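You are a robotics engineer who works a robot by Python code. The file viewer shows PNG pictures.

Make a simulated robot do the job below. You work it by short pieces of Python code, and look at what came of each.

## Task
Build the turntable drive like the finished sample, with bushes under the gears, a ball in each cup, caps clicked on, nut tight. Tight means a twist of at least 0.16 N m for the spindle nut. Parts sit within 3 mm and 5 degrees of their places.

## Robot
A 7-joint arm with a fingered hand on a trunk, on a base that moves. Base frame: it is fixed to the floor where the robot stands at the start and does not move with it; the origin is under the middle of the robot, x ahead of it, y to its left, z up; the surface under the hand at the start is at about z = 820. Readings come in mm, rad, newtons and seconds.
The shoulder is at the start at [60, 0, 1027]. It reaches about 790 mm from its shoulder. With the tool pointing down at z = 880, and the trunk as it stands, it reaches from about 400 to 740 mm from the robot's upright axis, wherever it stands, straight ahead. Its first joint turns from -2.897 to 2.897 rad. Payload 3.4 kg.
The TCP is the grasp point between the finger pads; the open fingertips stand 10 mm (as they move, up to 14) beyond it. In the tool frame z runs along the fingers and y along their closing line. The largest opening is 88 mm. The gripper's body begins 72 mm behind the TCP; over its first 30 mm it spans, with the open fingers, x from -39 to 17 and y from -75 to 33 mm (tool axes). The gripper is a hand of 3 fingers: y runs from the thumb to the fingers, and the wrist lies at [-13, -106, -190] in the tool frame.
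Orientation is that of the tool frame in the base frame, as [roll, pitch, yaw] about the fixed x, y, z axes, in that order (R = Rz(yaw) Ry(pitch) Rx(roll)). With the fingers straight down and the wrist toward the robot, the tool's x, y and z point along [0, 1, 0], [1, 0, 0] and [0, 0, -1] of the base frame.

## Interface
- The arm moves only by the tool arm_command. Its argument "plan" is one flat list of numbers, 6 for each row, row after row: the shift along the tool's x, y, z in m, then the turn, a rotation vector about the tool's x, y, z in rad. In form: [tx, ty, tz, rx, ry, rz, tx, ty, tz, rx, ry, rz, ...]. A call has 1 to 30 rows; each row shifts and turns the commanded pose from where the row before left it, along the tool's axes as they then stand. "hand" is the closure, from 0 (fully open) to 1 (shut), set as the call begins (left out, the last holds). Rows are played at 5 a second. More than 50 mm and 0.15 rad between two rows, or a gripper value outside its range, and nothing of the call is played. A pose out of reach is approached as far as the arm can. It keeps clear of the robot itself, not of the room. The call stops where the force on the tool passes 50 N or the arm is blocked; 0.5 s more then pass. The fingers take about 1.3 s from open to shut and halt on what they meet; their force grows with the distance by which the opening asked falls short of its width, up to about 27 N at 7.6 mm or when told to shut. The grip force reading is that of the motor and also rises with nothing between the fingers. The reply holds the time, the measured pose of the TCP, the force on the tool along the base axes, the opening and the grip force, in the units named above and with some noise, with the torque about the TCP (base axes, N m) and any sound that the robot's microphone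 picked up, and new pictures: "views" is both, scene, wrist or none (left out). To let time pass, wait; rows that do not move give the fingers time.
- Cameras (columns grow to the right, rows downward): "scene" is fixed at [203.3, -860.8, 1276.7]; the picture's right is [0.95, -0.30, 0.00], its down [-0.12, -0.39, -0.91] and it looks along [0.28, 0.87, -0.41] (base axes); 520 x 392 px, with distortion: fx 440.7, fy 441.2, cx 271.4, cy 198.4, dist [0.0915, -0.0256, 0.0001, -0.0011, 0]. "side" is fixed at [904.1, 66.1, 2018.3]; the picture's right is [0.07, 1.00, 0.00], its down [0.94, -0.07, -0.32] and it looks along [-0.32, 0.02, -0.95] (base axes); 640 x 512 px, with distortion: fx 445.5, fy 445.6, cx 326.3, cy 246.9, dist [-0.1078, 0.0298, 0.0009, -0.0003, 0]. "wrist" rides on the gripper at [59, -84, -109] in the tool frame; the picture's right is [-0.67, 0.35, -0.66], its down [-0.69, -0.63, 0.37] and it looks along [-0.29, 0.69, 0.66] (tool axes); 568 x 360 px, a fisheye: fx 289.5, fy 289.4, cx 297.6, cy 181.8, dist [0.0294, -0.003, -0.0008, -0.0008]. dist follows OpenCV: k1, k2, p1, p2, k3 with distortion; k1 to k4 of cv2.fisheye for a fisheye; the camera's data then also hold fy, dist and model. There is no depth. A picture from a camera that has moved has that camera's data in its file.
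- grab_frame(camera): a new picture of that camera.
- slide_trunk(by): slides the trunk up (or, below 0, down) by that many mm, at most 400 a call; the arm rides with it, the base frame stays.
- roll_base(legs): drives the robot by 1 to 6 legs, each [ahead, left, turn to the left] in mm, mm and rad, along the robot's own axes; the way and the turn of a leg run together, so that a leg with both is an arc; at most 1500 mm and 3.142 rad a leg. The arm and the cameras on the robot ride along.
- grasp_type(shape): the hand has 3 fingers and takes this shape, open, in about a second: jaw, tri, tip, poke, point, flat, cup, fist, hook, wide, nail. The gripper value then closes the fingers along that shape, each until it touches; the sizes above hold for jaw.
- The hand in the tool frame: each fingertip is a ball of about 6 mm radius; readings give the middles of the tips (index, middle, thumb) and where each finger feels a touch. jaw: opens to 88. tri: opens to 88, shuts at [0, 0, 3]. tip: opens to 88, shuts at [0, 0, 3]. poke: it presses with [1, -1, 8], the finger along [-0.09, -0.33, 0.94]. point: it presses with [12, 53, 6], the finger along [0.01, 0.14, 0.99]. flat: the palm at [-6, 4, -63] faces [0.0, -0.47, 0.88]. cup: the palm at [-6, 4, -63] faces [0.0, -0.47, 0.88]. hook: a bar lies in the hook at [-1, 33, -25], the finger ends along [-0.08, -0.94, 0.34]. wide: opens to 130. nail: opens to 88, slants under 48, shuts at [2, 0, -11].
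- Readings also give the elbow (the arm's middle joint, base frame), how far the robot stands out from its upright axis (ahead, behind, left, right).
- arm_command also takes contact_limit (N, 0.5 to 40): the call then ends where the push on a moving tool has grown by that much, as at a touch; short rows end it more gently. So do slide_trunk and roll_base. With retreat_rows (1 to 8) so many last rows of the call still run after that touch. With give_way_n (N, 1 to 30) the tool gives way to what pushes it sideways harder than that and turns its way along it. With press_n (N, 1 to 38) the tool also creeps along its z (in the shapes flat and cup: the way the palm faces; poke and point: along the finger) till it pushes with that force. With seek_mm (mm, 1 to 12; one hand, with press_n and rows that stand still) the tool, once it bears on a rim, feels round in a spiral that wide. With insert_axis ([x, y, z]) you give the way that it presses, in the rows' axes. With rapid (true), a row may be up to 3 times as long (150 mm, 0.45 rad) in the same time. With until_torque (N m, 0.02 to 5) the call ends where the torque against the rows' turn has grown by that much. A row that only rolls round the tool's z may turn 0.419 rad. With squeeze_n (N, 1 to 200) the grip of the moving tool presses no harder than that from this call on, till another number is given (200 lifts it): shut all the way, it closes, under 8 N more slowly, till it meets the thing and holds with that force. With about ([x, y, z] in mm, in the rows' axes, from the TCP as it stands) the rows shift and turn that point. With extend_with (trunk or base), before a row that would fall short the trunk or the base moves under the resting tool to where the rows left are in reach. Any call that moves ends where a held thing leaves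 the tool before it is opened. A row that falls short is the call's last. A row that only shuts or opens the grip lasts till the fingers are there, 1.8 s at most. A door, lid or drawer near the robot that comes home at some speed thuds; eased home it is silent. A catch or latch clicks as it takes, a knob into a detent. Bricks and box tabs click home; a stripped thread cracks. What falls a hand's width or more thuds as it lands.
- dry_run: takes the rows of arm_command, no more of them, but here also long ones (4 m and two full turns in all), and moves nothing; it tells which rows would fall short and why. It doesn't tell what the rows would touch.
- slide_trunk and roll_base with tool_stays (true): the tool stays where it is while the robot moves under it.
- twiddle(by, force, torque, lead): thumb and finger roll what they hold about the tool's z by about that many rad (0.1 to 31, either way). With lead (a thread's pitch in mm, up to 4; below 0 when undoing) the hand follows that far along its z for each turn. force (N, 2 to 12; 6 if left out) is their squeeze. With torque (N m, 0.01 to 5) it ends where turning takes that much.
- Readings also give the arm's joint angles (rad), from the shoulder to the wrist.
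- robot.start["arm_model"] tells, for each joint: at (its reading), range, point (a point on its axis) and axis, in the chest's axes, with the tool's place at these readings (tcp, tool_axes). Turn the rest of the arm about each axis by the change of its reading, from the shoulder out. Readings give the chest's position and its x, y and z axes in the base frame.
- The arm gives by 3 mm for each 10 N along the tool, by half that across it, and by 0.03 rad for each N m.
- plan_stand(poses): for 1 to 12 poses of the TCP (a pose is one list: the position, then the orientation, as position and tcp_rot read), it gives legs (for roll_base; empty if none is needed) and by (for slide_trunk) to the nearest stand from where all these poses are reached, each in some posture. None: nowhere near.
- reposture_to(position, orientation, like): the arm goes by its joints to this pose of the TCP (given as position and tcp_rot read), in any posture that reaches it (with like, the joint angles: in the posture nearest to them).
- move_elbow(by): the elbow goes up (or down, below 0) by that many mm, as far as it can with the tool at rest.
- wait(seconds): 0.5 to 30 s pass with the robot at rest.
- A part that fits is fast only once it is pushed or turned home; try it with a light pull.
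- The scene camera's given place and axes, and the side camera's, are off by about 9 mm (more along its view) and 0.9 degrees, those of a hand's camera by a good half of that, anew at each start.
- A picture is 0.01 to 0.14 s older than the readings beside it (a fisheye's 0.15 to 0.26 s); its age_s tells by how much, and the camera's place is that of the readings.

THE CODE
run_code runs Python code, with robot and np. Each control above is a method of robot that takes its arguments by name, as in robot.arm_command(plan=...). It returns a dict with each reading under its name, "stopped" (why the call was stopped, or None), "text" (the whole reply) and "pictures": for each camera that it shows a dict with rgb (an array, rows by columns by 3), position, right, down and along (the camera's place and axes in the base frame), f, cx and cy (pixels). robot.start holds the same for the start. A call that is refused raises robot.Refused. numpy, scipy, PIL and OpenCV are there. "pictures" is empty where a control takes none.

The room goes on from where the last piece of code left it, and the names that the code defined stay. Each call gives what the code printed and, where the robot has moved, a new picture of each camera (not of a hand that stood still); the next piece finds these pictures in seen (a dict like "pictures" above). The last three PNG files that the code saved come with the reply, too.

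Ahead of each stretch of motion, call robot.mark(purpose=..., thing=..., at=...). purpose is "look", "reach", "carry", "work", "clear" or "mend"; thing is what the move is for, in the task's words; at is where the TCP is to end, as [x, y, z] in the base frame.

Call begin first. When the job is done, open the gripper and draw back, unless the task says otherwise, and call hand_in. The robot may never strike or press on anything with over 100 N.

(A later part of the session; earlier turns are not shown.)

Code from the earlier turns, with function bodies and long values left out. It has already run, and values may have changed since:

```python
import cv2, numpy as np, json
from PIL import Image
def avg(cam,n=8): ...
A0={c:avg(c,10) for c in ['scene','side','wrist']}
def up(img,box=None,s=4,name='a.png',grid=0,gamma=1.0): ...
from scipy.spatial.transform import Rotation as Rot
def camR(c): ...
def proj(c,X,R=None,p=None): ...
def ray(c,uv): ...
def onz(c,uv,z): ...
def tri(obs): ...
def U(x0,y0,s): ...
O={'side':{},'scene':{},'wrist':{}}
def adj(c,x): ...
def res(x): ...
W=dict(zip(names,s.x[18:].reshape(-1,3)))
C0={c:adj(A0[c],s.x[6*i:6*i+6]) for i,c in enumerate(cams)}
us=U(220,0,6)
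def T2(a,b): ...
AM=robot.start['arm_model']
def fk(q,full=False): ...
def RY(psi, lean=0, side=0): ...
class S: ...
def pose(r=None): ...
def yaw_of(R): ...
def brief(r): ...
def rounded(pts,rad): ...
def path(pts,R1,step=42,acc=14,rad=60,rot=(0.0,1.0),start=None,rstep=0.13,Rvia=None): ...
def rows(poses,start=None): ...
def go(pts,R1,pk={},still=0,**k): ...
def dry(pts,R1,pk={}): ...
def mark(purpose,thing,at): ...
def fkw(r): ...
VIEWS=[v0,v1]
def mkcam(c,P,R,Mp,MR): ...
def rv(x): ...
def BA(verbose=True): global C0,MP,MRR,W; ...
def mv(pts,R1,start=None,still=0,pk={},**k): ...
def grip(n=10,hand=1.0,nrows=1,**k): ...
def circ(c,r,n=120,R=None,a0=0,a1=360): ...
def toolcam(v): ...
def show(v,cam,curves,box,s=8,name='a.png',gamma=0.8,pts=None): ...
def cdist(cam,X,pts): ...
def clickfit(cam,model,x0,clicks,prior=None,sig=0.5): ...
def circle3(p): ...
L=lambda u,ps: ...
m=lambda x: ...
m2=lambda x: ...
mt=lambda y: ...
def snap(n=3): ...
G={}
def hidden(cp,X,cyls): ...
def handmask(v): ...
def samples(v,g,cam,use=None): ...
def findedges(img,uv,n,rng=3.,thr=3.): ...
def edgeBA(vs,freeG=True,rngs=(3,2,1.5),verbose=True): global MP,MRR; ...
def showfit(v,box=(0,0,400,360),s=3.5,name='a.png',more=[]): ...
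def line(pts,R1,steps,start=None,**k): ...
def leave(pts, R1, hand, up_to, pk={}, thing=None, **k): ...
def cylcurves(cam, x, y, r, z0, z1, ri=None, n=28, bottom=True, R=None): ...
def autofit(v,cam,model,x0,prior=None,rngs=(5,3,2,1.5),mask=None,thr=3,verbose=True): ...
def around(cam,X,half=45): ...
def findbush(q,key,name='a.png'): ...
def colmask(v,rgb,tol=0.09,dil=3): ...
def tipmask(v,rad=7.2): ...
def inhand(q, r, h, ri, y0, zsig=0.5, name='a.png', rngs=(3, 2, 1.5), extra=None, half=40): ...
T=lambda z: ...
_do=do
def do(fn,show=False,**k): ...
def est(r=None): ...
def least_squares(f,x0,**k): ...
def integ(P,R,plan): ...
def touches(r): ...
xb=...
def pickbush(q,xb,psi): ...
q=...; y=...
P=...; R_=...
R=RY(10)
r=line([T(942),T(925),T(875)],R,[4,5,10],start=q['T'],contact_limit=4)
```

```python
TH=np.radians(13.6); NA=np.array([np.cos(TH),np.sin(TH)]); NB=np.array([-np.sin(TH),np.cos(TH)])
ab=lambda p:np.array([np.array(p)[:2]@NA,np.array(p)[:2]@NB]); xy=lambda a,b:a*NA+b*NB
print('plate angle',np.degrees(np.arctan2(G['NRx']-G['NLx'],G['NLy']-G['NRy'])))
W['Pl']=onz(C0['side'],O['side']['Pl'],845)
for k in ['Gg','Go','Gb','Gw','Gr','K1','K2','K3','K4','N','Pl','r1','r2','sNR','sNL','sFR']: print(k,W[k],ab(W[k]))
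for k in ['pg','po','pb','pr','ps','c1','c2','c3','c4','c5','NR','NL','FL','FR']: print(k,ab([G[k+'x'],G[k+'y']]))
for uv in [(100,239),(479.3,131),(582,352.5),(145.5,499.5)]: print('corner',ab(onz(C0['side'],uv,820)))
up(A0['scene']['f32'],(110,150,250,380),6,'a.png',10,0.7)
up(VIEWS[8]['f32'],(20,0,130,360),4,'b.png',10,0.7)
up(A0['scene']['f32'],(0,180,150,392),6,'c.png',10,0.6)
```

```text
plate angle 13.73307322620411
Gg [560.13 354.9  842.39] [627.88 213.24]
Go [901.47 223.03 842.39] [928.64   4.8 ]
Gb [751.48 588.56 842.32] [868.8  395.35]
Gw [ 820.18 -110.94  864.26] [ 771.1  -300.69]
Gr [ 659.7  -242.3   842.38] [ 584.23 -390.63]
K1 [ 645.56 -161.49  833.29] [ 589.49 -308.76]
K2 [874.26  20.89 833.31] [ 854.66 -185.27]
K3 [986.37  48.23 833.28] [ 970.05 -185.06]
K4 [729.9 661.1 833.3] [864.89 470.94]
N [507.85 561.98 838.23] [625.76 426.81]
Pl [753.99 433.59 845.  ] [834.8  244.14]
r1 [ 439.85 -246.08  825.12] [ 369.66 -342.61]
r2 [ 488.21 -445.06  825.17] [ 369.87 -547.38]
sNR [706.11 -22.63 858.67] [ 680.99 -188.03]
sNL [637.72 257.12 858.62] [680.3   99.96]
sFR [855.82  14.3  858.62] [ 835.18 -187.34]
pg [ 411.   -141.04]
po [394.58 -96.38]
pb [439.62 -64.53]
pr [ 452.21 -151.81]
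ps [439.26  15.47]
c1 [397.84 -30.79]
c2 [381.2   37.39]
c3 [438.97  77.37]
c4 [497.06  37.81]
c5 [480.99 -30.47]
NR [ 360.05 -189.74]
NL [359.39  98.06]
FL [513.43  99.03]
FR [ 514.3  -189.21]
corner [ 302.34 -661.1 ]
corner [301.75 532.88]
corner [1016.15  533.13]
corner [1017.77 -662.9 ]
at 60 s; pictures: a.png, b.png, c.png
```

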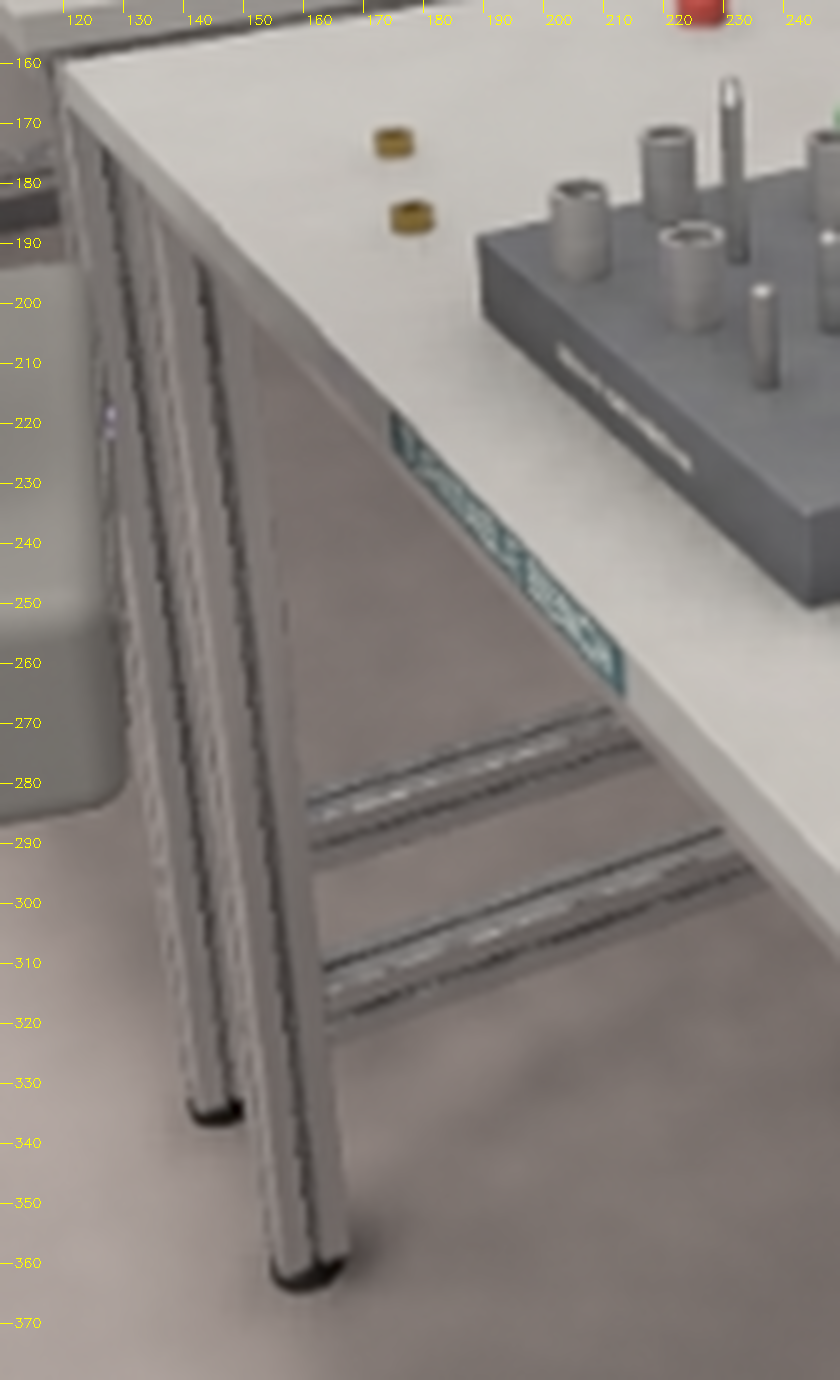

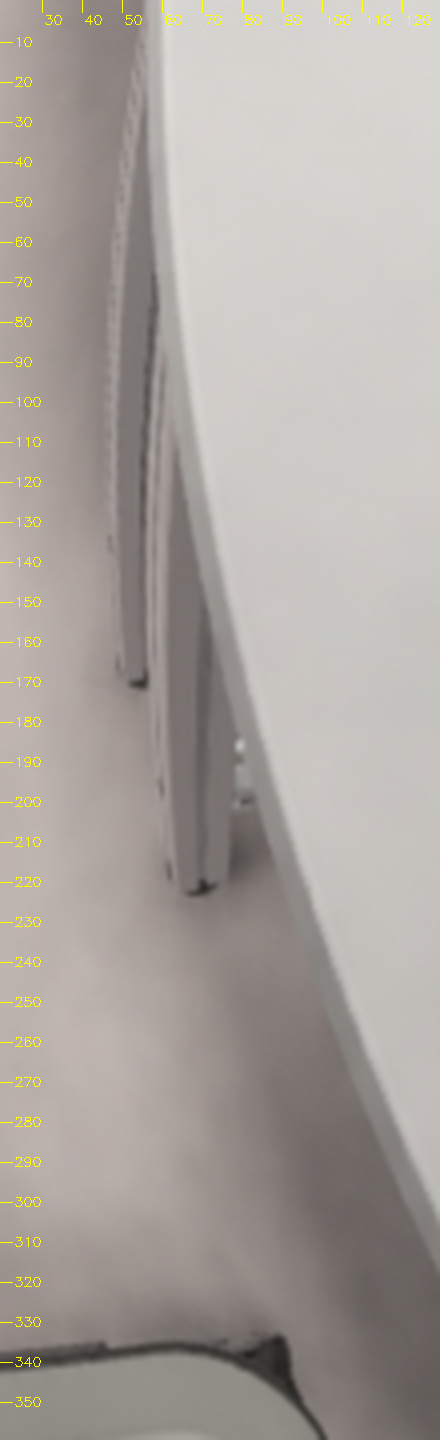

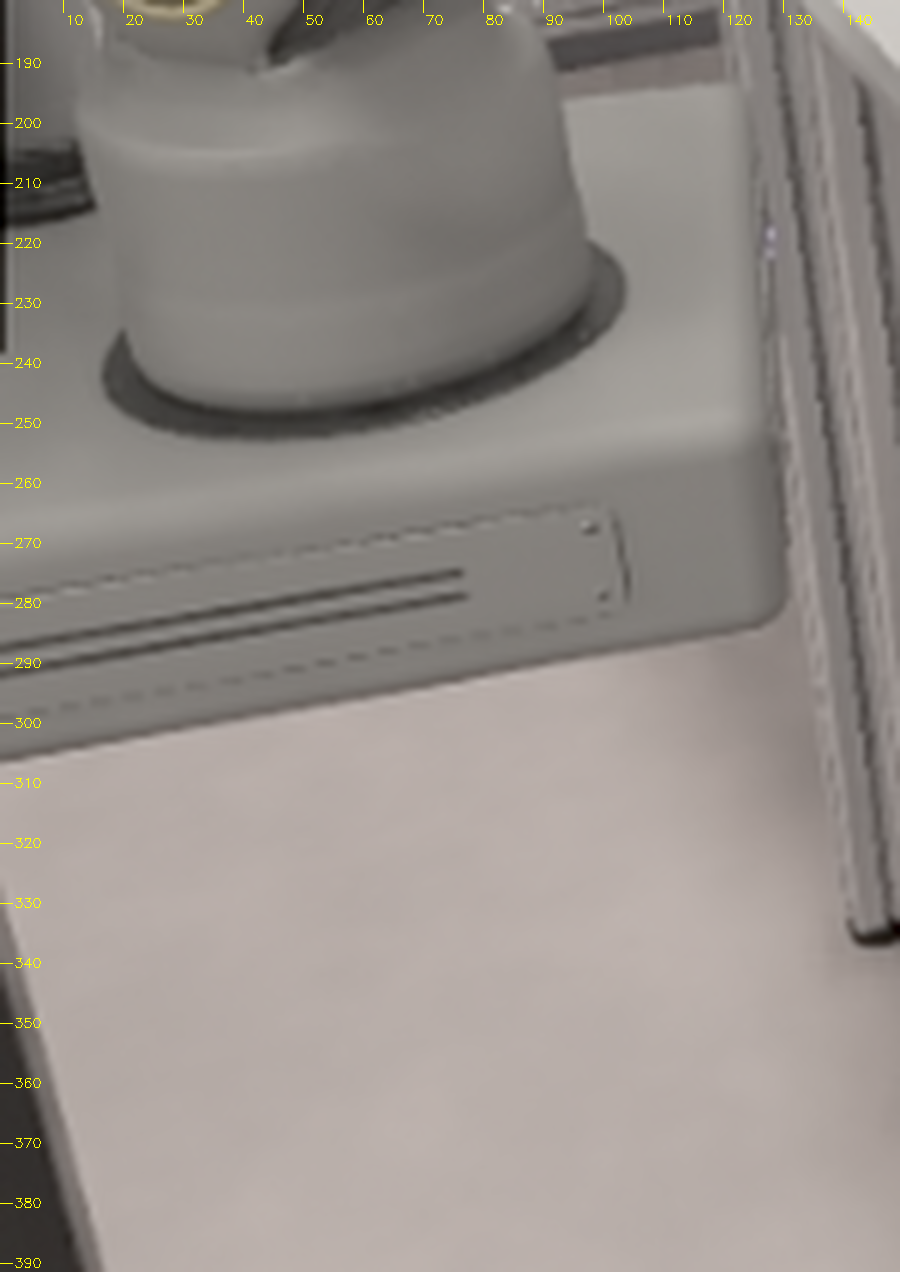

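```python
ua=U(110,150,6); uw=U(20,0,4); uc=U(0,180,6); v8=VIEWS[8]
for a,b_ in [((318,1266),(204,884)),((348,1255),(230,877)),((281,1268),(173,883))]:
    X=tri([(C0['scene'],ua(*a)),(v8['cam'],uw(*b_))]); print('leg',X,ab(X),proj(C0['scene'],X)[0]-ua(*a),proj(v8['cam'],X)[0]-uw(*b_))
def ony(c,uv,y):
    v=ray(c,uv)[0]; p=np.array(c['position']); return p+v*(y-p[1])/v[1]
for yy in (-100,-115,-130,0): print(yy,'column edge',ony(C0['scene'],uc(3,890),yy),ony(C0['scene'],uc(100,1268),yy))
for yy in (-96,-102): print(yy,'platform bottom',ony(C0['scene'],uc(3,760),yy),ony(C0['scene'],uc(740,631),yy),'front',ony(C0['scene'],uc(786,560),yy))
for z in (300,500,800,870,1000,1100): print(z,'column in side',[onz(C0['side'],us(*p),z)[:2].round().tolist() for p in [(170,250),(225,283),(275,283),(530,262),(620,235),(215,400),(215,440),(620,345)]])
for z in (865,872): print(z,'platform edges',[onz(C0['side'],us(*p),z)[:2].round().tolist() for p in [(218,500),(222,800),(300,828),(700,803),(795,760),(772,480)]])
for z in (60,120,200): print(z,'base left',[onz(v8['cam'],uw(*p),z)[:2].round().tolist() for p in [(2,1352),(100,1343),(180,1340),(282,1337),(325,1437)]])
```

```text
leg [224.39 544.98  15.72] [346.24 476.94] [ 0.35 -0.09] [-0.39  0.02]
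leg [244.91 549.97  14.51] [367.36 476.96] [ 0.71 -0.19] [-0.81  0.05]
leg [200.43 545.48  20.57] [323.07 483.06] [-0.05  0.01] [ 0.05 -0.  ]
-100 column edge [ -46.91 -100.    750.12] [ -48.34 -100.    605.37]
-115 column edge [ -41.96 -115.    760.5 ] [ -43.36 -115.    618.6 ]
-130 column edge [ -37.01 -130.    770.88] [ -38.38 -130.    631.83]
0 column edge [-79.93   0.   680.95] [-81.55   0.   517.18]
-96 platform bottom [-39.78 -96.   791.34] [158.49 -96.   790.62] front [174.68 -96.   813.44]
-102 platform bottom [ -37.87 -102.    795.14] [ 158.85 -102.    794.43] front [ 174.91 -102.    817.07]
300 column in side [[-733.0, -222.0], [-695.0, -177.0], [-691.0, -136.0], [-697.0, 71.0], [-720.0, 146.0], [-576.0, -185.0], [-536.0, -185.0], [-606.0, 139.0]]
500 column in side [[-543.0, -188.0], [-508.0, -148.0], [-505.0, -112.0], [-510.0, 71.0], [-531.0, 137.0], [-403.0, -156.0], [-368.0, -156.0], [-430.0, 131.0]]
800 column in side [[-256.0, -138.0], [-229.0, -106.0], [-226.0, -77.0], [-230.0, 70.0], [-247.0, 123.0], [-145.0, -112.0], [-116.0, -112.0], [-166.0, 118.0]]
870 column in side [[-190.0, -126.0], [-164.0, -96.0], [-161.0, -69.0], [-165.0, 70.0], [-181.0, 120.0], [-84.0, -101.0], [-58.0, -102.0], [-104.0, 115.0]]
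1000 column in side [[-66.0, -104.0], [-43.0, -77.0], [-41.0, -53.0], [-44.0, 69.0], [-57.0, 114.0], [28.0, -82.0], [51.0, -82.0], [10.0, 109.0]]
1100 column in side [[30.0, -87.0], [51.0, -63.0], [52.0, -41.0], [50.0, 69.0], [37.0, 109.0], [114.0, -68.0], [135.0, -68.0], [98.0, 105.0]]
865 platform edges [[-23.0, -101.0], [161.0, -100.0], [180.0, -61.0], [180.0, 137.0], [158.0, 186.0], [-14.0, 189.0]]
872 platform edges [[-17.0, -100.0], [165.0, -99.0], [184.0, -61.0], [184.0, 137.0], [162.0, 185.0], [-9.0, 188.0]]
60 base left [[24.0, 219.0], [99.0, 217.0], [157.0, 212.0], [232.0, 204.0], [244.0, 128.0]]
120 base left [[37.0, 223.0], [106.0, 222.0], [161.0, 217.0], [231.0, 209.0], [242.0, 138.0]]
200 base left [[53.0, 228.0], [116.0, 227.0], [166.0, 223.0], [229.0, 215.0], [239.0, 151.0]]
at 60 s; pictures: none, as the robot has not moved
```

```python
LIM=np.array(AM['range'])
def ik(P,R,q0,it=60,pref=None):
    q=np.array(q0,float)
    for i in range(it):
        p,Rq,pts,axs=fk(q,True); e=np.r_[(P-p)/300,Rot.from_matrix(R@Rq.T).as_rotvec()]
        J=np.vstack([np.cross(axs,p-pts).T/300,axs.T]); Ji=J.T@np.linalg.inv(J@J.T+1e-4*np.eye(6))
        dq=Ji@e
        if pref is not None and i<it-15: dq+=(np.eye(7)-Ji@J)@(pref(q))*0.2
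        dq*=min(1,.3/(np.abs(dq).max()+1e-9)); q=np.clip(q+dq,LIM[:,0]+.02,LIM[:,1]-.02)
        if np.abs(e).max()<1e-4 and (pref is None or i>it-15): break
    p,Rq=fk(q); return q,np.linalg.norm(P-p)+100*Rot.from_matrix(R@Rq.T).magnitude()
def chest(a,b,h,dz):
    return np.r_[xy(a,b),1026.9+dz],Rot.from_euler('z',h,degrees=True).as_matrix()
def trypose(st,a,b,z,psit,lean=0,q0=None):
    cp,cR=st; P=cR.T@(np.r_[xy(a,b),z]-cp); R=cR.T@RY(psit+13.6,lean)
    w=P+R@np.array([-13,-106,-190]); az=np.arctan2(w[1],w[0]-60)
    q,e=ik(P,R,q0 if q0 is not None else [-az,.3,0,1.8,0,.5,0],pref=lambda q:-np.array([0,0,q[2],0,0,0,0]))
    _,_,pts,_=fk(q,True); el=cR@pts[3]+cp
    return q,e,el,np.linalg.norm(w-[60,0,0])
stL=chest(370,212,13.6,70)
tests=[('Gg',628,213,838,[-90,-75,-60,60,90],0),('Gg up',628,213,900,[-90,-75,-60],0),('Go',929,5,838,[-22],0),('Gb',869,395,838,[20,0],0),('Gw',771,-301,855,[-56,-45],0),('Gr',584,-391,838,[-76,-65],0),
('K1',589,-309,830,[-70,-50],0),('K2',855,-185,830,[-43],0),('K3',970,-185,830,[-36],5),('K3',970,-185,830,[-36],0),('K4',865,471,830,[30],0),('N',626,427,832,[45,0],0),('Pl',835,244,840,[0,30],0),
('pg',411,-141,890,[-90,-60,-30,0],0),('po',395,-96,890,[-60,-45,-30,0],0),('pb',440,-64,890,[-30,-15,0,20],0),('pr',452,-152,890,[-75,-45,-15],0),('ps',439,15.5,905,[0,15,30,45,60,90],0),('ps',439,15.5,990,[0,15,30,45,60,90],0)]
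for n,a,b,z,ps,le in tests:
    for p_ in ps:
        q_,e,el,d=trypose(stL,a,b,z,p_,le); print(n,z,p_,'err %.1f'%e,'d %.0f'%d,q_,'elbow',ab(el).round(),el[2].round())
```

```text
Gg 838 -90 err 31.4 d 225 [-0.55  0.36 -0.02  2.55 -0.86  0.74  2.91] elbow [538. 276.] 1328.0
Gg 838 -75 err 96.7 d 199 [-0.58  0.29 -0.02  2.55 -1.1   0.7   2.93] elbow [521. 271.] 1337.0
Gg 838 -60 err 184.9 d 173 [-0.59  0.13 -0.01  2.55 -1.31  0.67  2.88] elbow [487. 249.] 1351.0
Gg 838 60 err 107.5 d 197 [ 0.58  0.28  0.02  2.55  1.35  0.66 -2.91] elbow [518. 156.] 1338.0
Gg 838 90 err 0.0 d 246 [ 0.49  0.4   0.03  2.52  0.88  0.76 -2.85] elbow [549. 150.] 1323.0
Gg up 900 -90 err 55.3 d 214 [-0.53  0.04 -0.01  2.55 -0.7   0.95  2.65] elbow [470. 235.] 1356.0
Gg up 900 -75 err 123.9 d 187 [-0.57 -0.1  -0.01  2.55 -0.83  0.89  2.54] elbow [438. 216.] 1360.0
Gg up 900 -60 err 222.1 d 159 [-0.6  -0.41 -0.02  2.55 -0.9   0.89  2.31] elbow [372. 171.] 1350.0
Go 838 -22 err 0.0 d 440 [ 0.46  0.82  0.05  1.65  0.02  0.03 -0.08] elbow [623. 118.] 1250.0
Gb 838 20 err 0.0 d 376 [-0.4   0.66 -0.03  1.97  0.03 -0.13  0.01] elbow [603. 284.] 1282.0
Gb 838 0 err 0.0 d 380 [-0.97  0.77 -0.56  1.95 -0.03 -0.03  0.68] elbow [560. 367.] 1265.0
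Gw 855 -56 err 0.0 d 513 [ 1.02  1.02  0.01  1.19  0.05  0.28 -0.08] elbow [557.   7.] 1203.0
Gw 855 -45 err 0.0 d 518 [ 1.08  1.05  0.06  1.14  0.36  0.35 -0.59] elbow [546.  -2.] 1198.0
Gr 838 -76 err 0.0 d 521 [ 1.35  1.09  0.01  1.12  0.03  0.28 -0.04] elbow [485. -29.] 1187.0
Gr 838 -65 err 0.0 d 526 [ 1.42  1.12  0.06  1.08  0.34  0.34 -0.56] elbow [471. -34.] 1181.0
K1 830 -70 err 0.0 d 447 [ 1.4   0.86  0.11  1.61  0.05  0.03 -0.19] elbow [471.  -4.] 1241.0
K1 830 -50 err 0.0 d 462 [ 1.61  0.93  0.29  1.53  0.65  0.21 -1.23] elbow [431. -16.] 1227.0
K2 830 -43 err 0.0 d 482 [ 0.79  0.96  0.02  1.4   0.03  0.13 -0.07] elbow [595.  46.] 1218.0
K3 830 -36 err 0.0 d 555 [ 0.66  1.3   0.01  0.78  0.05  0.33 -0.07] elbow [636.  52.] 1132.0
K3 830 -36 err 0.0 d 570 [ 0.66  1.42  0.    0.53  0.03  0.55 -0.05] elbow [638.  51.] 1103.0
K4 830 30 err 0.0 d 408 [-0.5   0.76  0.02  1.81 -0.01 -0.08 -0.01] elbow [609. 309.] 1263.0
N 832 45 err 106.5 d 199 [-0.79  0.32 -0.    2.55  0.01 -0.54 -0.  ] elbow [510. 293.] 1334.0
N 832 0 err 9.5 d 233 [-2.27  0.81 -1.02  2.55 -1.12 -0.03  2.58] elbow [324. 385.] 1264.0
Pl 840 0 err 0.0 d 307 [-0.09  0.51 -0.03  2.27  0.11 -0.28 -0.04] elbow [587. 225.] 1308.0
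Pl 840 30 err 0.0 d 328 [ 0.8   0.72  0.73  2.18 -0.1  -0.08 -0.73] elbow [580.  92.] 1277.0
pg 890 -90 err 0.0 d 250 [ 1.74  0.2   0.04  2.5  -0.35 -0.21  0.24] elbow [418. 128.] 1346.0
pg 890 -60 err 0.0 d 281 [ 1.91  0.28  0.03  2.38  1.53  0.45 -2.25] elbow [397. 113.] 1338.0
pg 890 -30 err 0.0 d 333 [ 1.95  0.41  0.02  2.16  1.03  0.76 -2.25] elbow [381.  86.] 1322.0
pg 890 0 err 0.0 d 387 [ 1.92  0.55  0.02  1.92  0.71  1.04 -2.38] elbow [375.  56.] 1301.0
po 890 -60 err 0.0 d 244 [ 2.01  0.18  0.01  2.52  1.53  0.51 -2.36] elbow [397. 138.] 1347.0
po 890 -45 err 0.0 d 270 [ 2.05  0.25  0.02  2.42  1.24  0.64 -2.34] elbow [387. 124.] 1341.0
po 890 -30 err 0.0 d 298 [ 2.05  0.32  0.02  2.31  1.02  0.77 -2.36] elbow [378. 110.] 1333.0
po 890 0 err 0.0 d 351 [ 2.    0.46  0.02  2.08  0.69  1.02 -2.48] elbow [370.  79.] 1316.0
pb 890 -30 err 0.0 d 251 [ 1.95  0.2   0.01  2.5   1.16  0.7  -2.43] elbow [400. 132.] 1346.0
pb 890 -15 err 0.0 d 279 [ 1.94  0.27  0.01  2.39  0.96  0.82 -2.45] elbow [394. 115.] 1339.0
pb 890 0 err 0.0 d 305 [ 1.91  0.34  0.02  2.28  0.79  0.93 -2.51] elbow [392.  99.] 1331.0
pb 890 20 err 0.0 d 336 [ 1.85  0.42  0.02  2.15  0.59  1.07 -2.6 ] elbow [394.  80.] 1321.0
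pr 890 -75 err 0.0 d 266 [ 2.11  0.27  0.48  2.44 -0.63 -0.17  0.28] elbow [394. 119.] 1340.0
pr 890 -45 err 0.0 d 305 [ 1.8   0.34  0.03  2.28  1.34  0.54 -2.19] elbow [404.  96.] 1331.0
pr 890 -15 err 0.0 d 359 [ 1.83  0.48  0.02  2.04  0.92  0.85 -2.25] elbow [393.  66.] 1313.0
ps 905 0 err 16.7 d 231 [ 2.02  0.08  0.01  2.55  0.74  0.94 -2.59] elbow [407. 161.] 1354.0
ps 905 15 err 0.0 d 253 [ 1.95  0.15  0.01  2.49  0.61  1.02 -2.66] elbow [405. 145.] 1350.0
ps 905 30 err 0.0 d 272 [ 1.87  0.2   0.01  2.41  0.49  1.08 -2.74] elbow [406. 130.] 1346.0
ps 905 45 err 0.0 d 286 [ 1.79  0.24  0.01  2.36  0.37  1.14 -2.82] elbow [411. 119.] 1342.0
ps 905 60 err 0.0 d 297 [ 1.7   0.27  0.01  2.31  0.26  1.18 -2.91] elbow [418. 111.] 1339.0
ps 905 90 err 7.3 d 303 [ 1.75  0.29  0.26  2.29 -0.02  1.22 -2.98] elbow [421. 105.] 1337.0
ps 990 0 err 0.0 d 245 [ 2.02 -0.23  0.01  2.52  0.62  1.23 -2.34] elbow [442. 235.] 1359.0
ps 990 15 err 0.0 d 266 [ 1.95 -0.14  0.01  2.44  0.53  1.31 -2.46] elbow [432. 214.] 1360.0
ps 990 30 err 0.0 d 284 [ 1.87 -0.07  0.01  2.36  0.44  1.37 -2.59] elbow [427. 197.] 1359.0
ps 990 45 err 0.0 d 298 [ 1.78 -0.02  0.01  2.31  0.34  1.42 -2.71] elbow [425. 183.] 1358.0
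ps 990 60 err 0.0 d 308 [ 1.7   0.02  0.01  2.27  0.24  1.47 -2.83] elbow [426. 173.] 1357.0
ps 990 90 err 13.9 d 314 [ 1.56  0.04  0.06  2.24  0.04  1.51 -2.98] elbow [433. 167.] 1356.0
at 60 s; pictures: none, as the robot has not moved
```

```python
def actual(r=None):
    r=r or S.last; P,R=pose(r); Pf,Rf=fkw(r)
    for v in VIEWS[-1:]:
        if np.allclose(v['pose'][0],P): return v['T']
    return (P+Pf)/2+[-.55,0,-.1],Rot.from_matrix([R,Rf]).mean().as_matrix()
def blend(A,B,f):
    return A[0]+(B[0]-A[0])*f, rv(Rot.from_matrix(B[1]@A[1].T).as_rotvec()*f)@A[1]
P,R_=VIEWS[6]['T']
for k,r in S.plans: P,R_=integ(P,R_,k['plan'])
S.cmd=(P+[0.95,1.5,1.5],rv(np.radians([-.28,.25,-.07]))@R_)
def do(fn,show=False,**k):
    r=_do(fn,show,**k)
    if fn=='arm_command':
        S.plans.append((k,r)); c=integ(*S.cmd,k['plan']); a=actual(r)
        free=r['stopped'] is None and not any(x in k for x in ('press_n','give_way_n','seek_mm','extend_with'))
        if free and np.linalg.norm(c[0]-a[0])<7:
            print('    act-cmd',a[0]-c[0]); S.cmd=blend(c,a,0.15 if np.linalg.norm(r['wrist_force'])<2.5 and len(k['plan'])>18 else 0)
        else:
            print('    cmd reset; act-cmd',a[0]-c[0]); S.cmd=a
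    elif 'position' in r: S.cmd=actual(r)
    return r
def est(f=0.15): return blend(S.cmd,actual(),f)
def mv(pts,R1,f=0.15,still=0,pk={},**k):
    st=est(f); ps=path(pts,R1,start=st,**pk); ps+=[ps[-1]]*still
    assert len(ps)<=30,len(ps)
    S.aim=ps[-1]; r=do('arm_command',plan=rows(ps,st),**k); print('    n',len(ps),'aim',ps[-1][0],'act-aim',actual()[0]-ps[-1][0],'q',r['joint angles']); return r
def line(pts,R1,steps,f=0.55,**k):
    st=est(f); ps=[]; p0=st[0]
    for j,(p,n) in enumerate(zip(pts,steps)):
        p=np.array(p,float)
        for i in range(1,n+1): ps.append((p0+(p-p0)*i/n, st[1]@rv(Rot.from_matrix(st[1].T@R1).as_rotvec()*(i/n if j==0 else 1))))
        p0=p
    S.aim=ps[-1]; r=do('arm_command',plan=rows(ps,st),**k); print('    aim',ps[-1][0],'act-aim',actual()[0]-ps[-1][0]); return r
def leave(pts,R1,hand,up_to,pk={},still=1,dryrun=False,**k):
    st=est(); ps=[st]+path([[st[0][0],st[0][1],up_to]]+list(pts),R1,start=st,**pk); ps+=[ps[-1]]*still
    assert len(ps)<=30,len(ps)
    if dryrun: print(len(ps),robot.dry_run(plan=rows(ps,st))['text']); return
    S.aim=ps[-1]; r=do('arm_command',plan=rows(ps,st),hand=hand,**k); print('    n',len(ps),'aim',ps[-1][0],'act-aim',actual()[0]-ps[-1][0],'q',r['joint angles']); return r
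def grip(n=10,hand=1.0,**k):
    for i in range(3):
        r=do('arm_command',plan=[0.]*6*(1 if i==0 else 3),hand=hand,squeeze_n=n,**k)
        if r['grip_force']>0.6*n: break
    print('    tips',r['fingertips']); return r
print(S.cmd[0],actual()[0])
g=W['Gg']; R=RY(35); tgt=np.r_[g[:2],885]-R@[-1,0,0]
mark('reach','green gear',[tgt[0],tgt[1],840])
leave([[tgt[0]-20,tgt[1]-35,960],tgt],R,0.54,1000,pk=dict(rad=45,rot=(0.3,0.95),step=42,acc=12))
q=snap(); up(q['f32'],(150,160,330,340),7,'a.png',10,0.7)
```

```text
[422.07 120.05 883.47] [422.57 121.36 883.41]
t 64.2 P [560.2 357.4 884.3] yaw 34.9 z [-0.002, -0.001, -1.0] F [0.6, 0.5, -0.6] T [-0.02, 0.03, -0.02] gap 37.7 grip 0.1 stop: None
    joints allow a turn about the tool's z of: [1.047, -0.873]
    act-cmd [-1.02  1.36 -0.81]
    n 15 aim [559.56 355.72 885.  ] act-aim [-1.06  1.15 -0.85] q [-0.482, 0.826, 0.188, 1.203, -0.236, 0.485, 0.127]
view 14 meas [560.2 357.4 884.3] fk [557.9  356.33 884.2 ] cam [557.83 356.85 884.3 ]
at 64 s; pictures: scene, wrist, side, a.png
```

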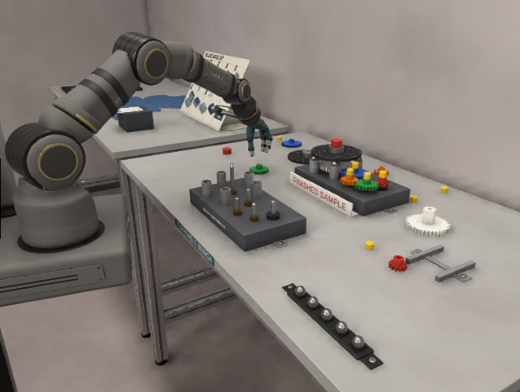

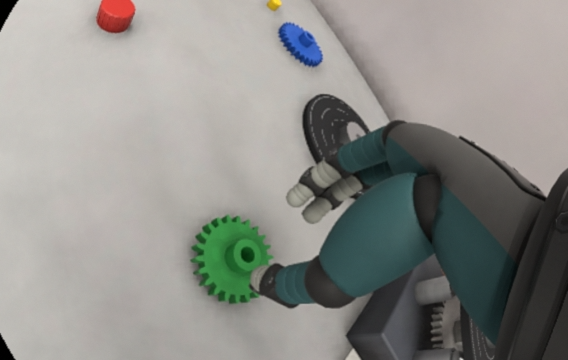

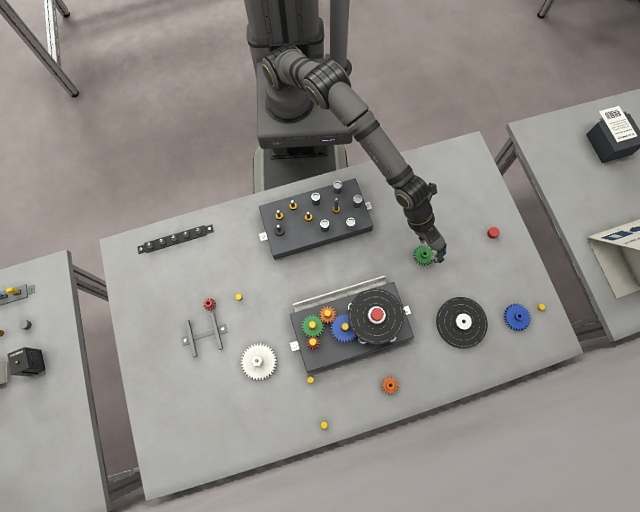

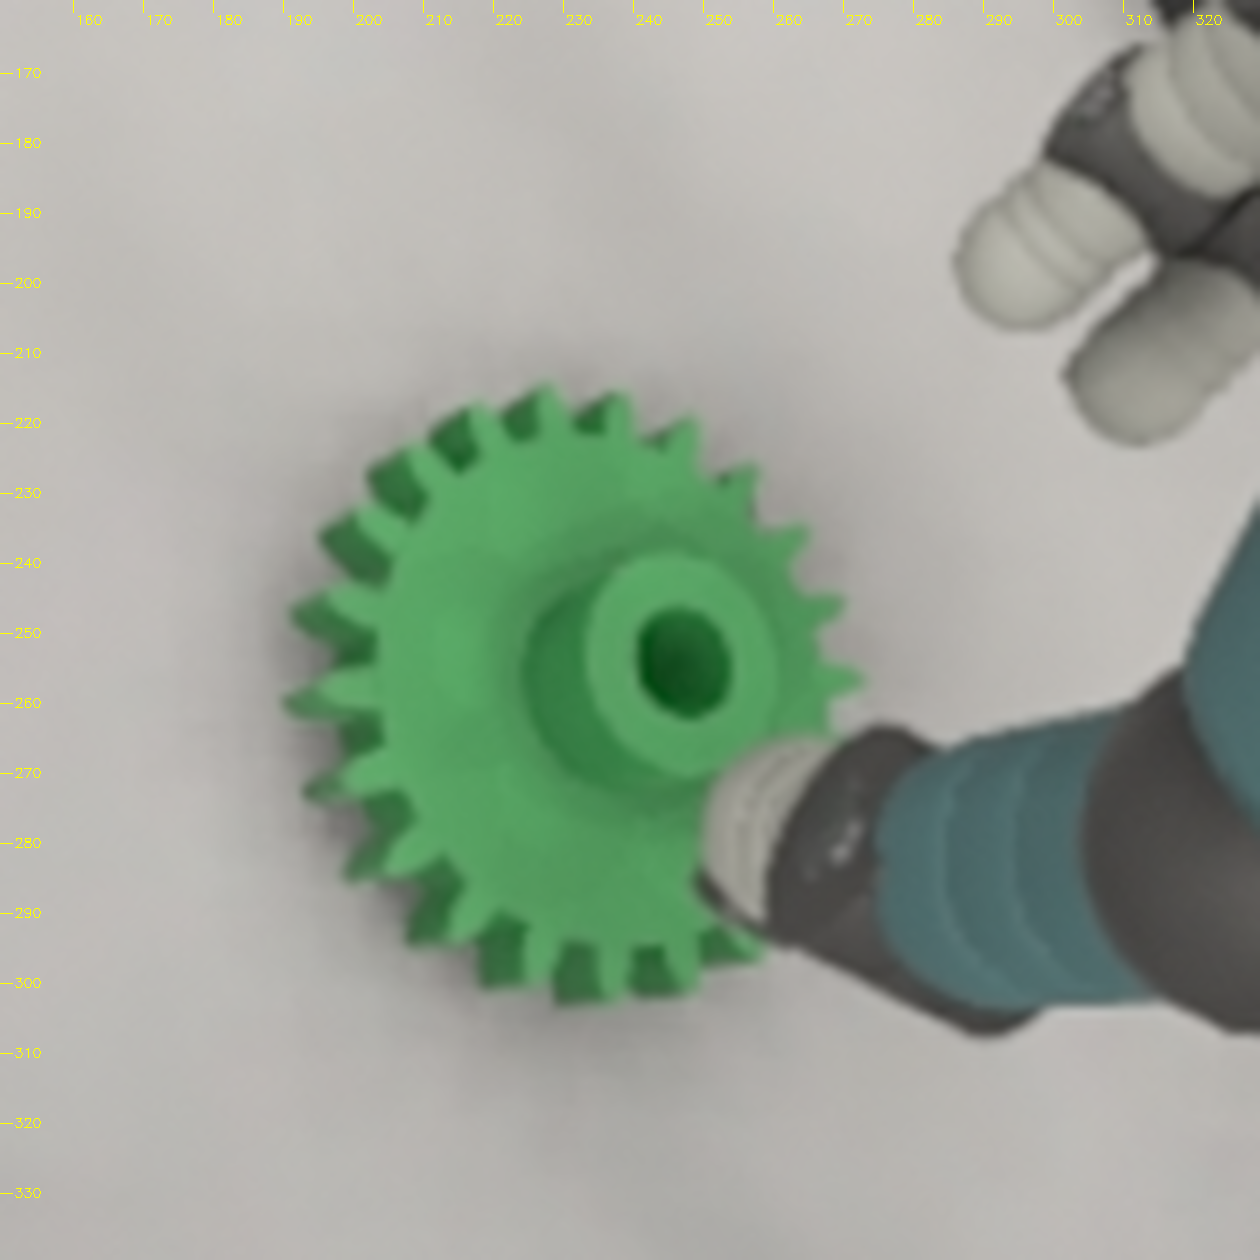

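```python
def plan_view(v,cam,c,z,half=45,s=10,name=None,R=None):
    g=np.arange(-half,half,1/s); X,Y=np.meshgrid(g,-g)
    Pw=np.stack([X.ravel()+c[0],Y.ravel()+c[1],np.full(X.size,z)],1); uv=proj(cam,Pw).astype(np.float32).reshape(X.shape+(2,))
    im=cv2.remap(v['f32'].astype(np.float32),uv[...,0],uv[...,1],cv2.INTER_CUBIC); im=np.ascontiguousarray(np.clip(255*(np.clip(im,0,255)/255)**.75,0,255).astype(np.uint8))
    if name: Image.fromarray(im).save(name)
    return im
def gearline(c,z,N,ph,m=2.5):
    rp=m*N/2; out=[]
    for k in range(N):
        a=np.radians(ph)+2*np.pi*k/N
        for r,w in [(rp-1.25*m,-2.3),(rp,-1.65),(rp+m,-.6),(rp+m,.6),(rp,1.65),(rp-1.25*m,2.3)]:
            out.append([c[0]+r*np.cos(a)-w*np.sin(a),c[1]+r*np.sin(a)+w*np.cos(a),z])
    return np.array(out+out[:1])
def plan_draw(im,c,curves,half,s,name):
    for X in curves:
        p=np.stack([(X[:,0]-c[0]+half)*s,(-(X[:,1]-c[1])+half)*s],1)
        cv2.polylines(im,[p.round().astype(np.int32)],False,(255,255,0),1)
    Image.fromarray(im).save(name)
m=lambda x:cylcurves(q['cam'],x[0],x[1],x[3],x[5],x[2],x[4])
x=autofit(q,q['cam'],m,[g[0],g[1],842.2,10,5.2,830.2],prior=lambda x:[(x[2]-842.2)/.2],mask=tipmask(q))
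show(q,q['cam'],m(x),around(q['cam'],x[:3]),8,'a.png')
im=plan_view(q,q['cam'],x,x[5],40,12); plan_draw(im,x,[circ(np.r_[x[:2],0],r_) for r_ in (24.4,27.5,30)],40,12,'b.png')
```

```text
autofit [559.46 354.53 842.2    9.91   4.96 830.29] n 54 mad 0.07
at 64 s; pictures: a.png, b.png
```

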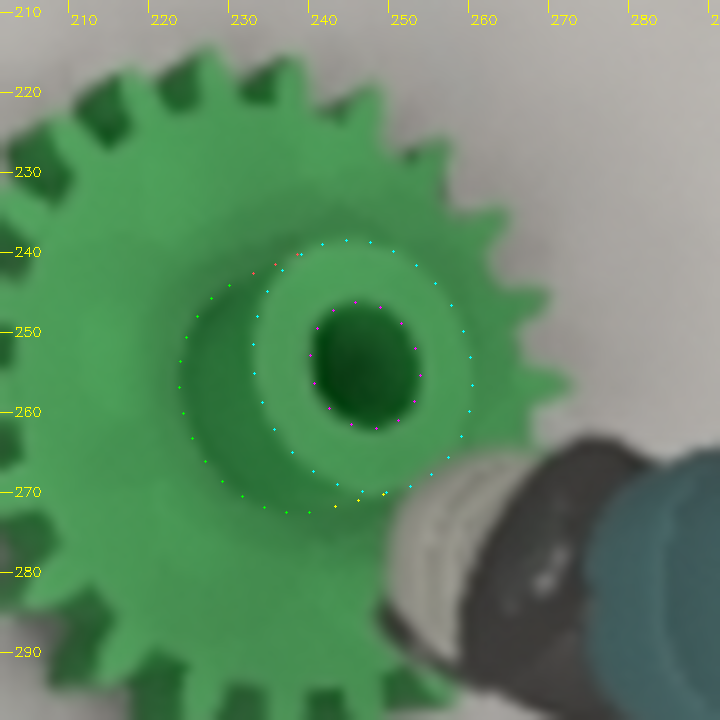

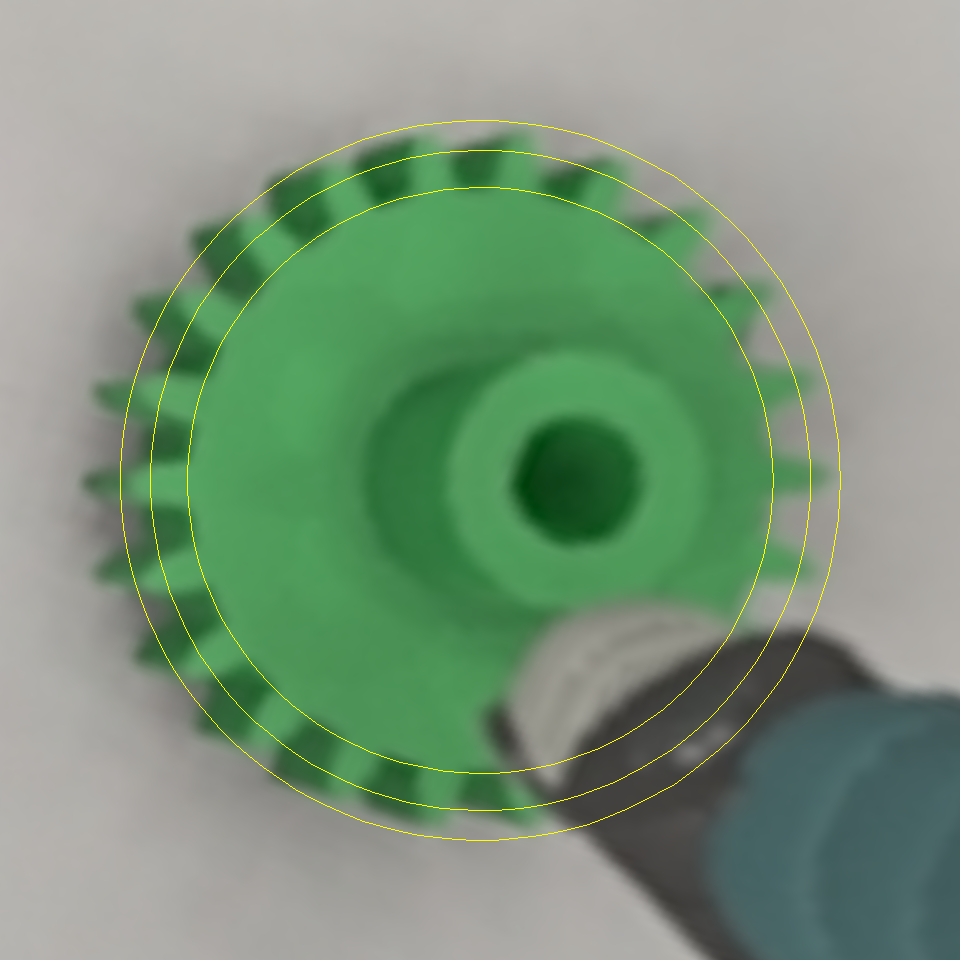

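```python
def descend_grip(c,z,psi,n,offx=-1,lean=0,acc=6):
    R=RY(psi,lean); tgt=np.r_[c[:2],z]-R@np.array([offx,0,0])
    mv([tgt],R,f=0.55,pk=dict(acc=acc))
    r=grip(n); tt=touches(r); cc=circle3(tt) if len(tt)==3 else None; print('    touch circle',cc)
    return r,cc
r,cc=descend_grip(x,840.8,35,14)
q=snap(2); z0=q['T'][0][2]-842.2
y=inhand(q,10,12,5.1,[cc[0][0],cc[0][1]-.5,z0] if cc else [-1,0,z0],name='b.png',half=60)
```

```text
t 65.8 P [558.2 353.3 841.1] yaw 34.9 z [-0.002, -0.001, -1.0] F [0.2, 0.3, 0.4] T [-0.03, 0.0, -0.02] gap 37.7 grip 0.2 stop: None
    joints allow a turn about the tool's z of: [1.222, -0.873]
    act-cmd [-2.13 -1.33  0.06]
    n 5 aim [558.88 355.35 840.8 ] act-aim [-1.67 -1.94  0.37] q [-0.489, 0.89, 0.166, 1.237, -0.246, 0.384, 0.14]
t 67.5 P [558.1 353.3 841.2] yaw 34.9 z [-0.003, -0.001, -1.0] F [0.2, 0.6, 0.6] T [0.05, -0.04, 0.03] gap 10.3 grip 10.2 stop: None
    mean force: [0.0, 0.07, 0.11] | touch: [[3.3, 6.7, 4.7], [-7.3, 6.1, 3.3], [-0.7, -11.2, 3.1]] | joints allow a turn about the tool's z of: [1.222, -0.873]
    act-cmd [-1.86 -1.13  0.1 ]
    tips [[6.2, 10.3, 3.7], [-9.7, 10.1, 3.9], [0.2, -14.8, 3.1]]
    touch circle (array([-1.55, -1.61]), np.float64(9.623354931959648))
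view 15 meas [558.1 353.3 841.2] fk [557.33 353.53 841.44] cam [557.89 353.57 840.47]
autofit [-1.43 -2.32 -1.14] n 19 mad 0.07
at 67 s; pictures: scene, wrist, side, b.png
```

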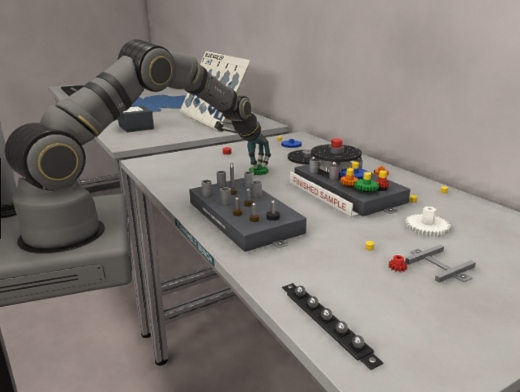

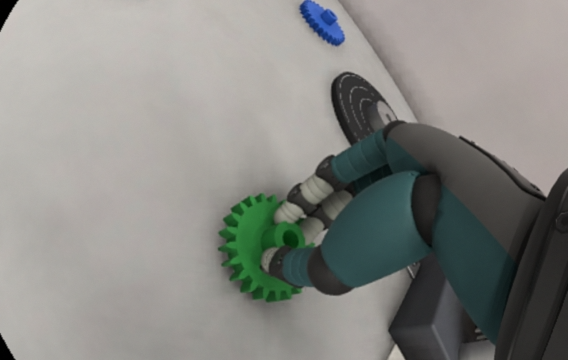

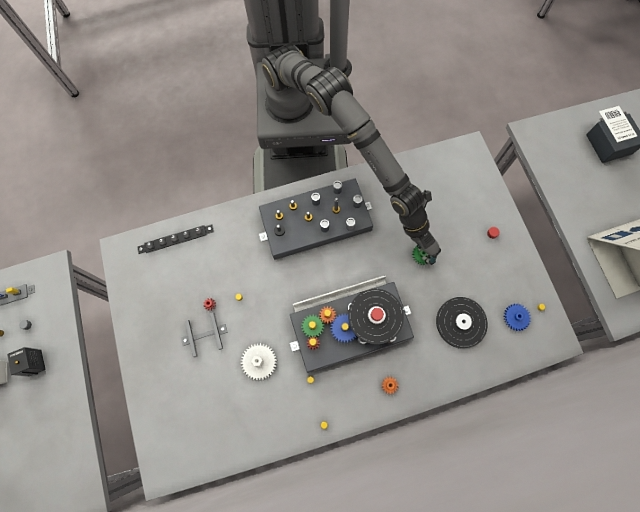

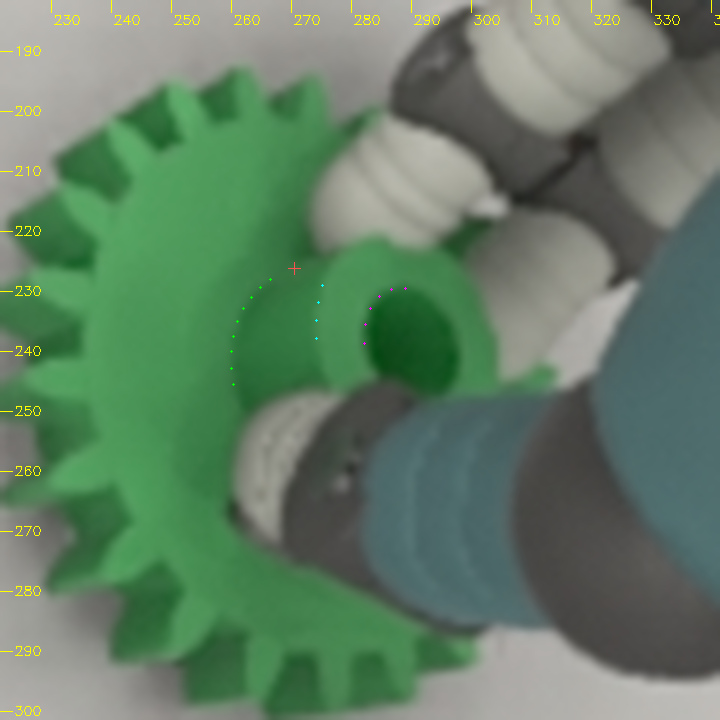

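```python
qpick=q
R=RY(50); pin=np.array([G['pgx'],G['pgy']]); off=np.r_[y[:2],y[2]+22]; P,_=est()
mark('carry','green gear',T(870))
mv([[P[0],P[1],940],[500,110,965],T(950)+[10,25,0],T(913)],R,pk=dict(rad=70,step=40,acc=11,rot=(0.1,0.9)),still=2)
def occl(): return [(G[k+'x'],G[k+'y'],r_,859,z_) for k,(r_,z_) in OCC.items()]
OCC={'pg':(11.5,871),'po':(11.5,871),'pb':(11.5,871),'ps':(11.5,871)}
def heldocc(q,y,r,h):
    P,R=q['T']; c=P+R@np.array([y[0],y[1],y[2]]); return [(c[0],c[1],r+2,c[2]-h-1,c[2]+1)]
q=snap(); q['extra']=occl()+heldocc(q,y,30,22); edgeBA([q],freeG=False); y=inhand(q,10,12,5.1,y,name='c.png',half=60); print(circle3(touches(S.last)))
P,Rq=q['T']; print('pin in tool',Rq.T@(np.r_[pin,899.6]-P))
d=np.abs(q['f32']-qpick['f32']); up(np.clip(d*2,0,255),(210,180,330,310),6,'b.png')
```

```text
t 71.7 P [430.9 -37.7 934.7] yaw 49.9 z [0.0, 0.0, -1.0] F [-0.5, 0.6, 0.3] T [-0.01, -0.03, 0.01] gap 8.2 grip 9.7 stop: None
    mean force: [0.06, -0.21, -0.44] | touch: [[2.0, 5.4, 2.2], [-7.9, 6.7, 4.9], [1.4, -9.0, 2.6]] | joints allow a turn about the tool's z of: [4.538, -2.618]
    act-cmd [-2.38 -0.34  0.31]
    n 18 aim [433.04 -37.75 933.86] act-aim [-2.18 -0.23  0.15] q [1.002, 0.162, 0.653, 2.075, 0.71, 0.84, -1.696]
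view 16 meas [430.9 -37.7 934.7] fk [431.91 -38.25 933.52] cam [430.56 -38.86 932.4 ]
n 361 mad 0.14 D [ 0.01  0.87 -0.28 -0.06 -0.03  0.05] T [431.14 -37.4  933.26]
autofit [-3.44 -2.96 -1.17] n 8 mad 0.22
(array([-3.95, -1.56]), np.float64(9.160062033731982))
pin in tool [-3.08 -1.34 33.66]
at 72 s; pictures: scene, wrist, side, c.png, b.png
```

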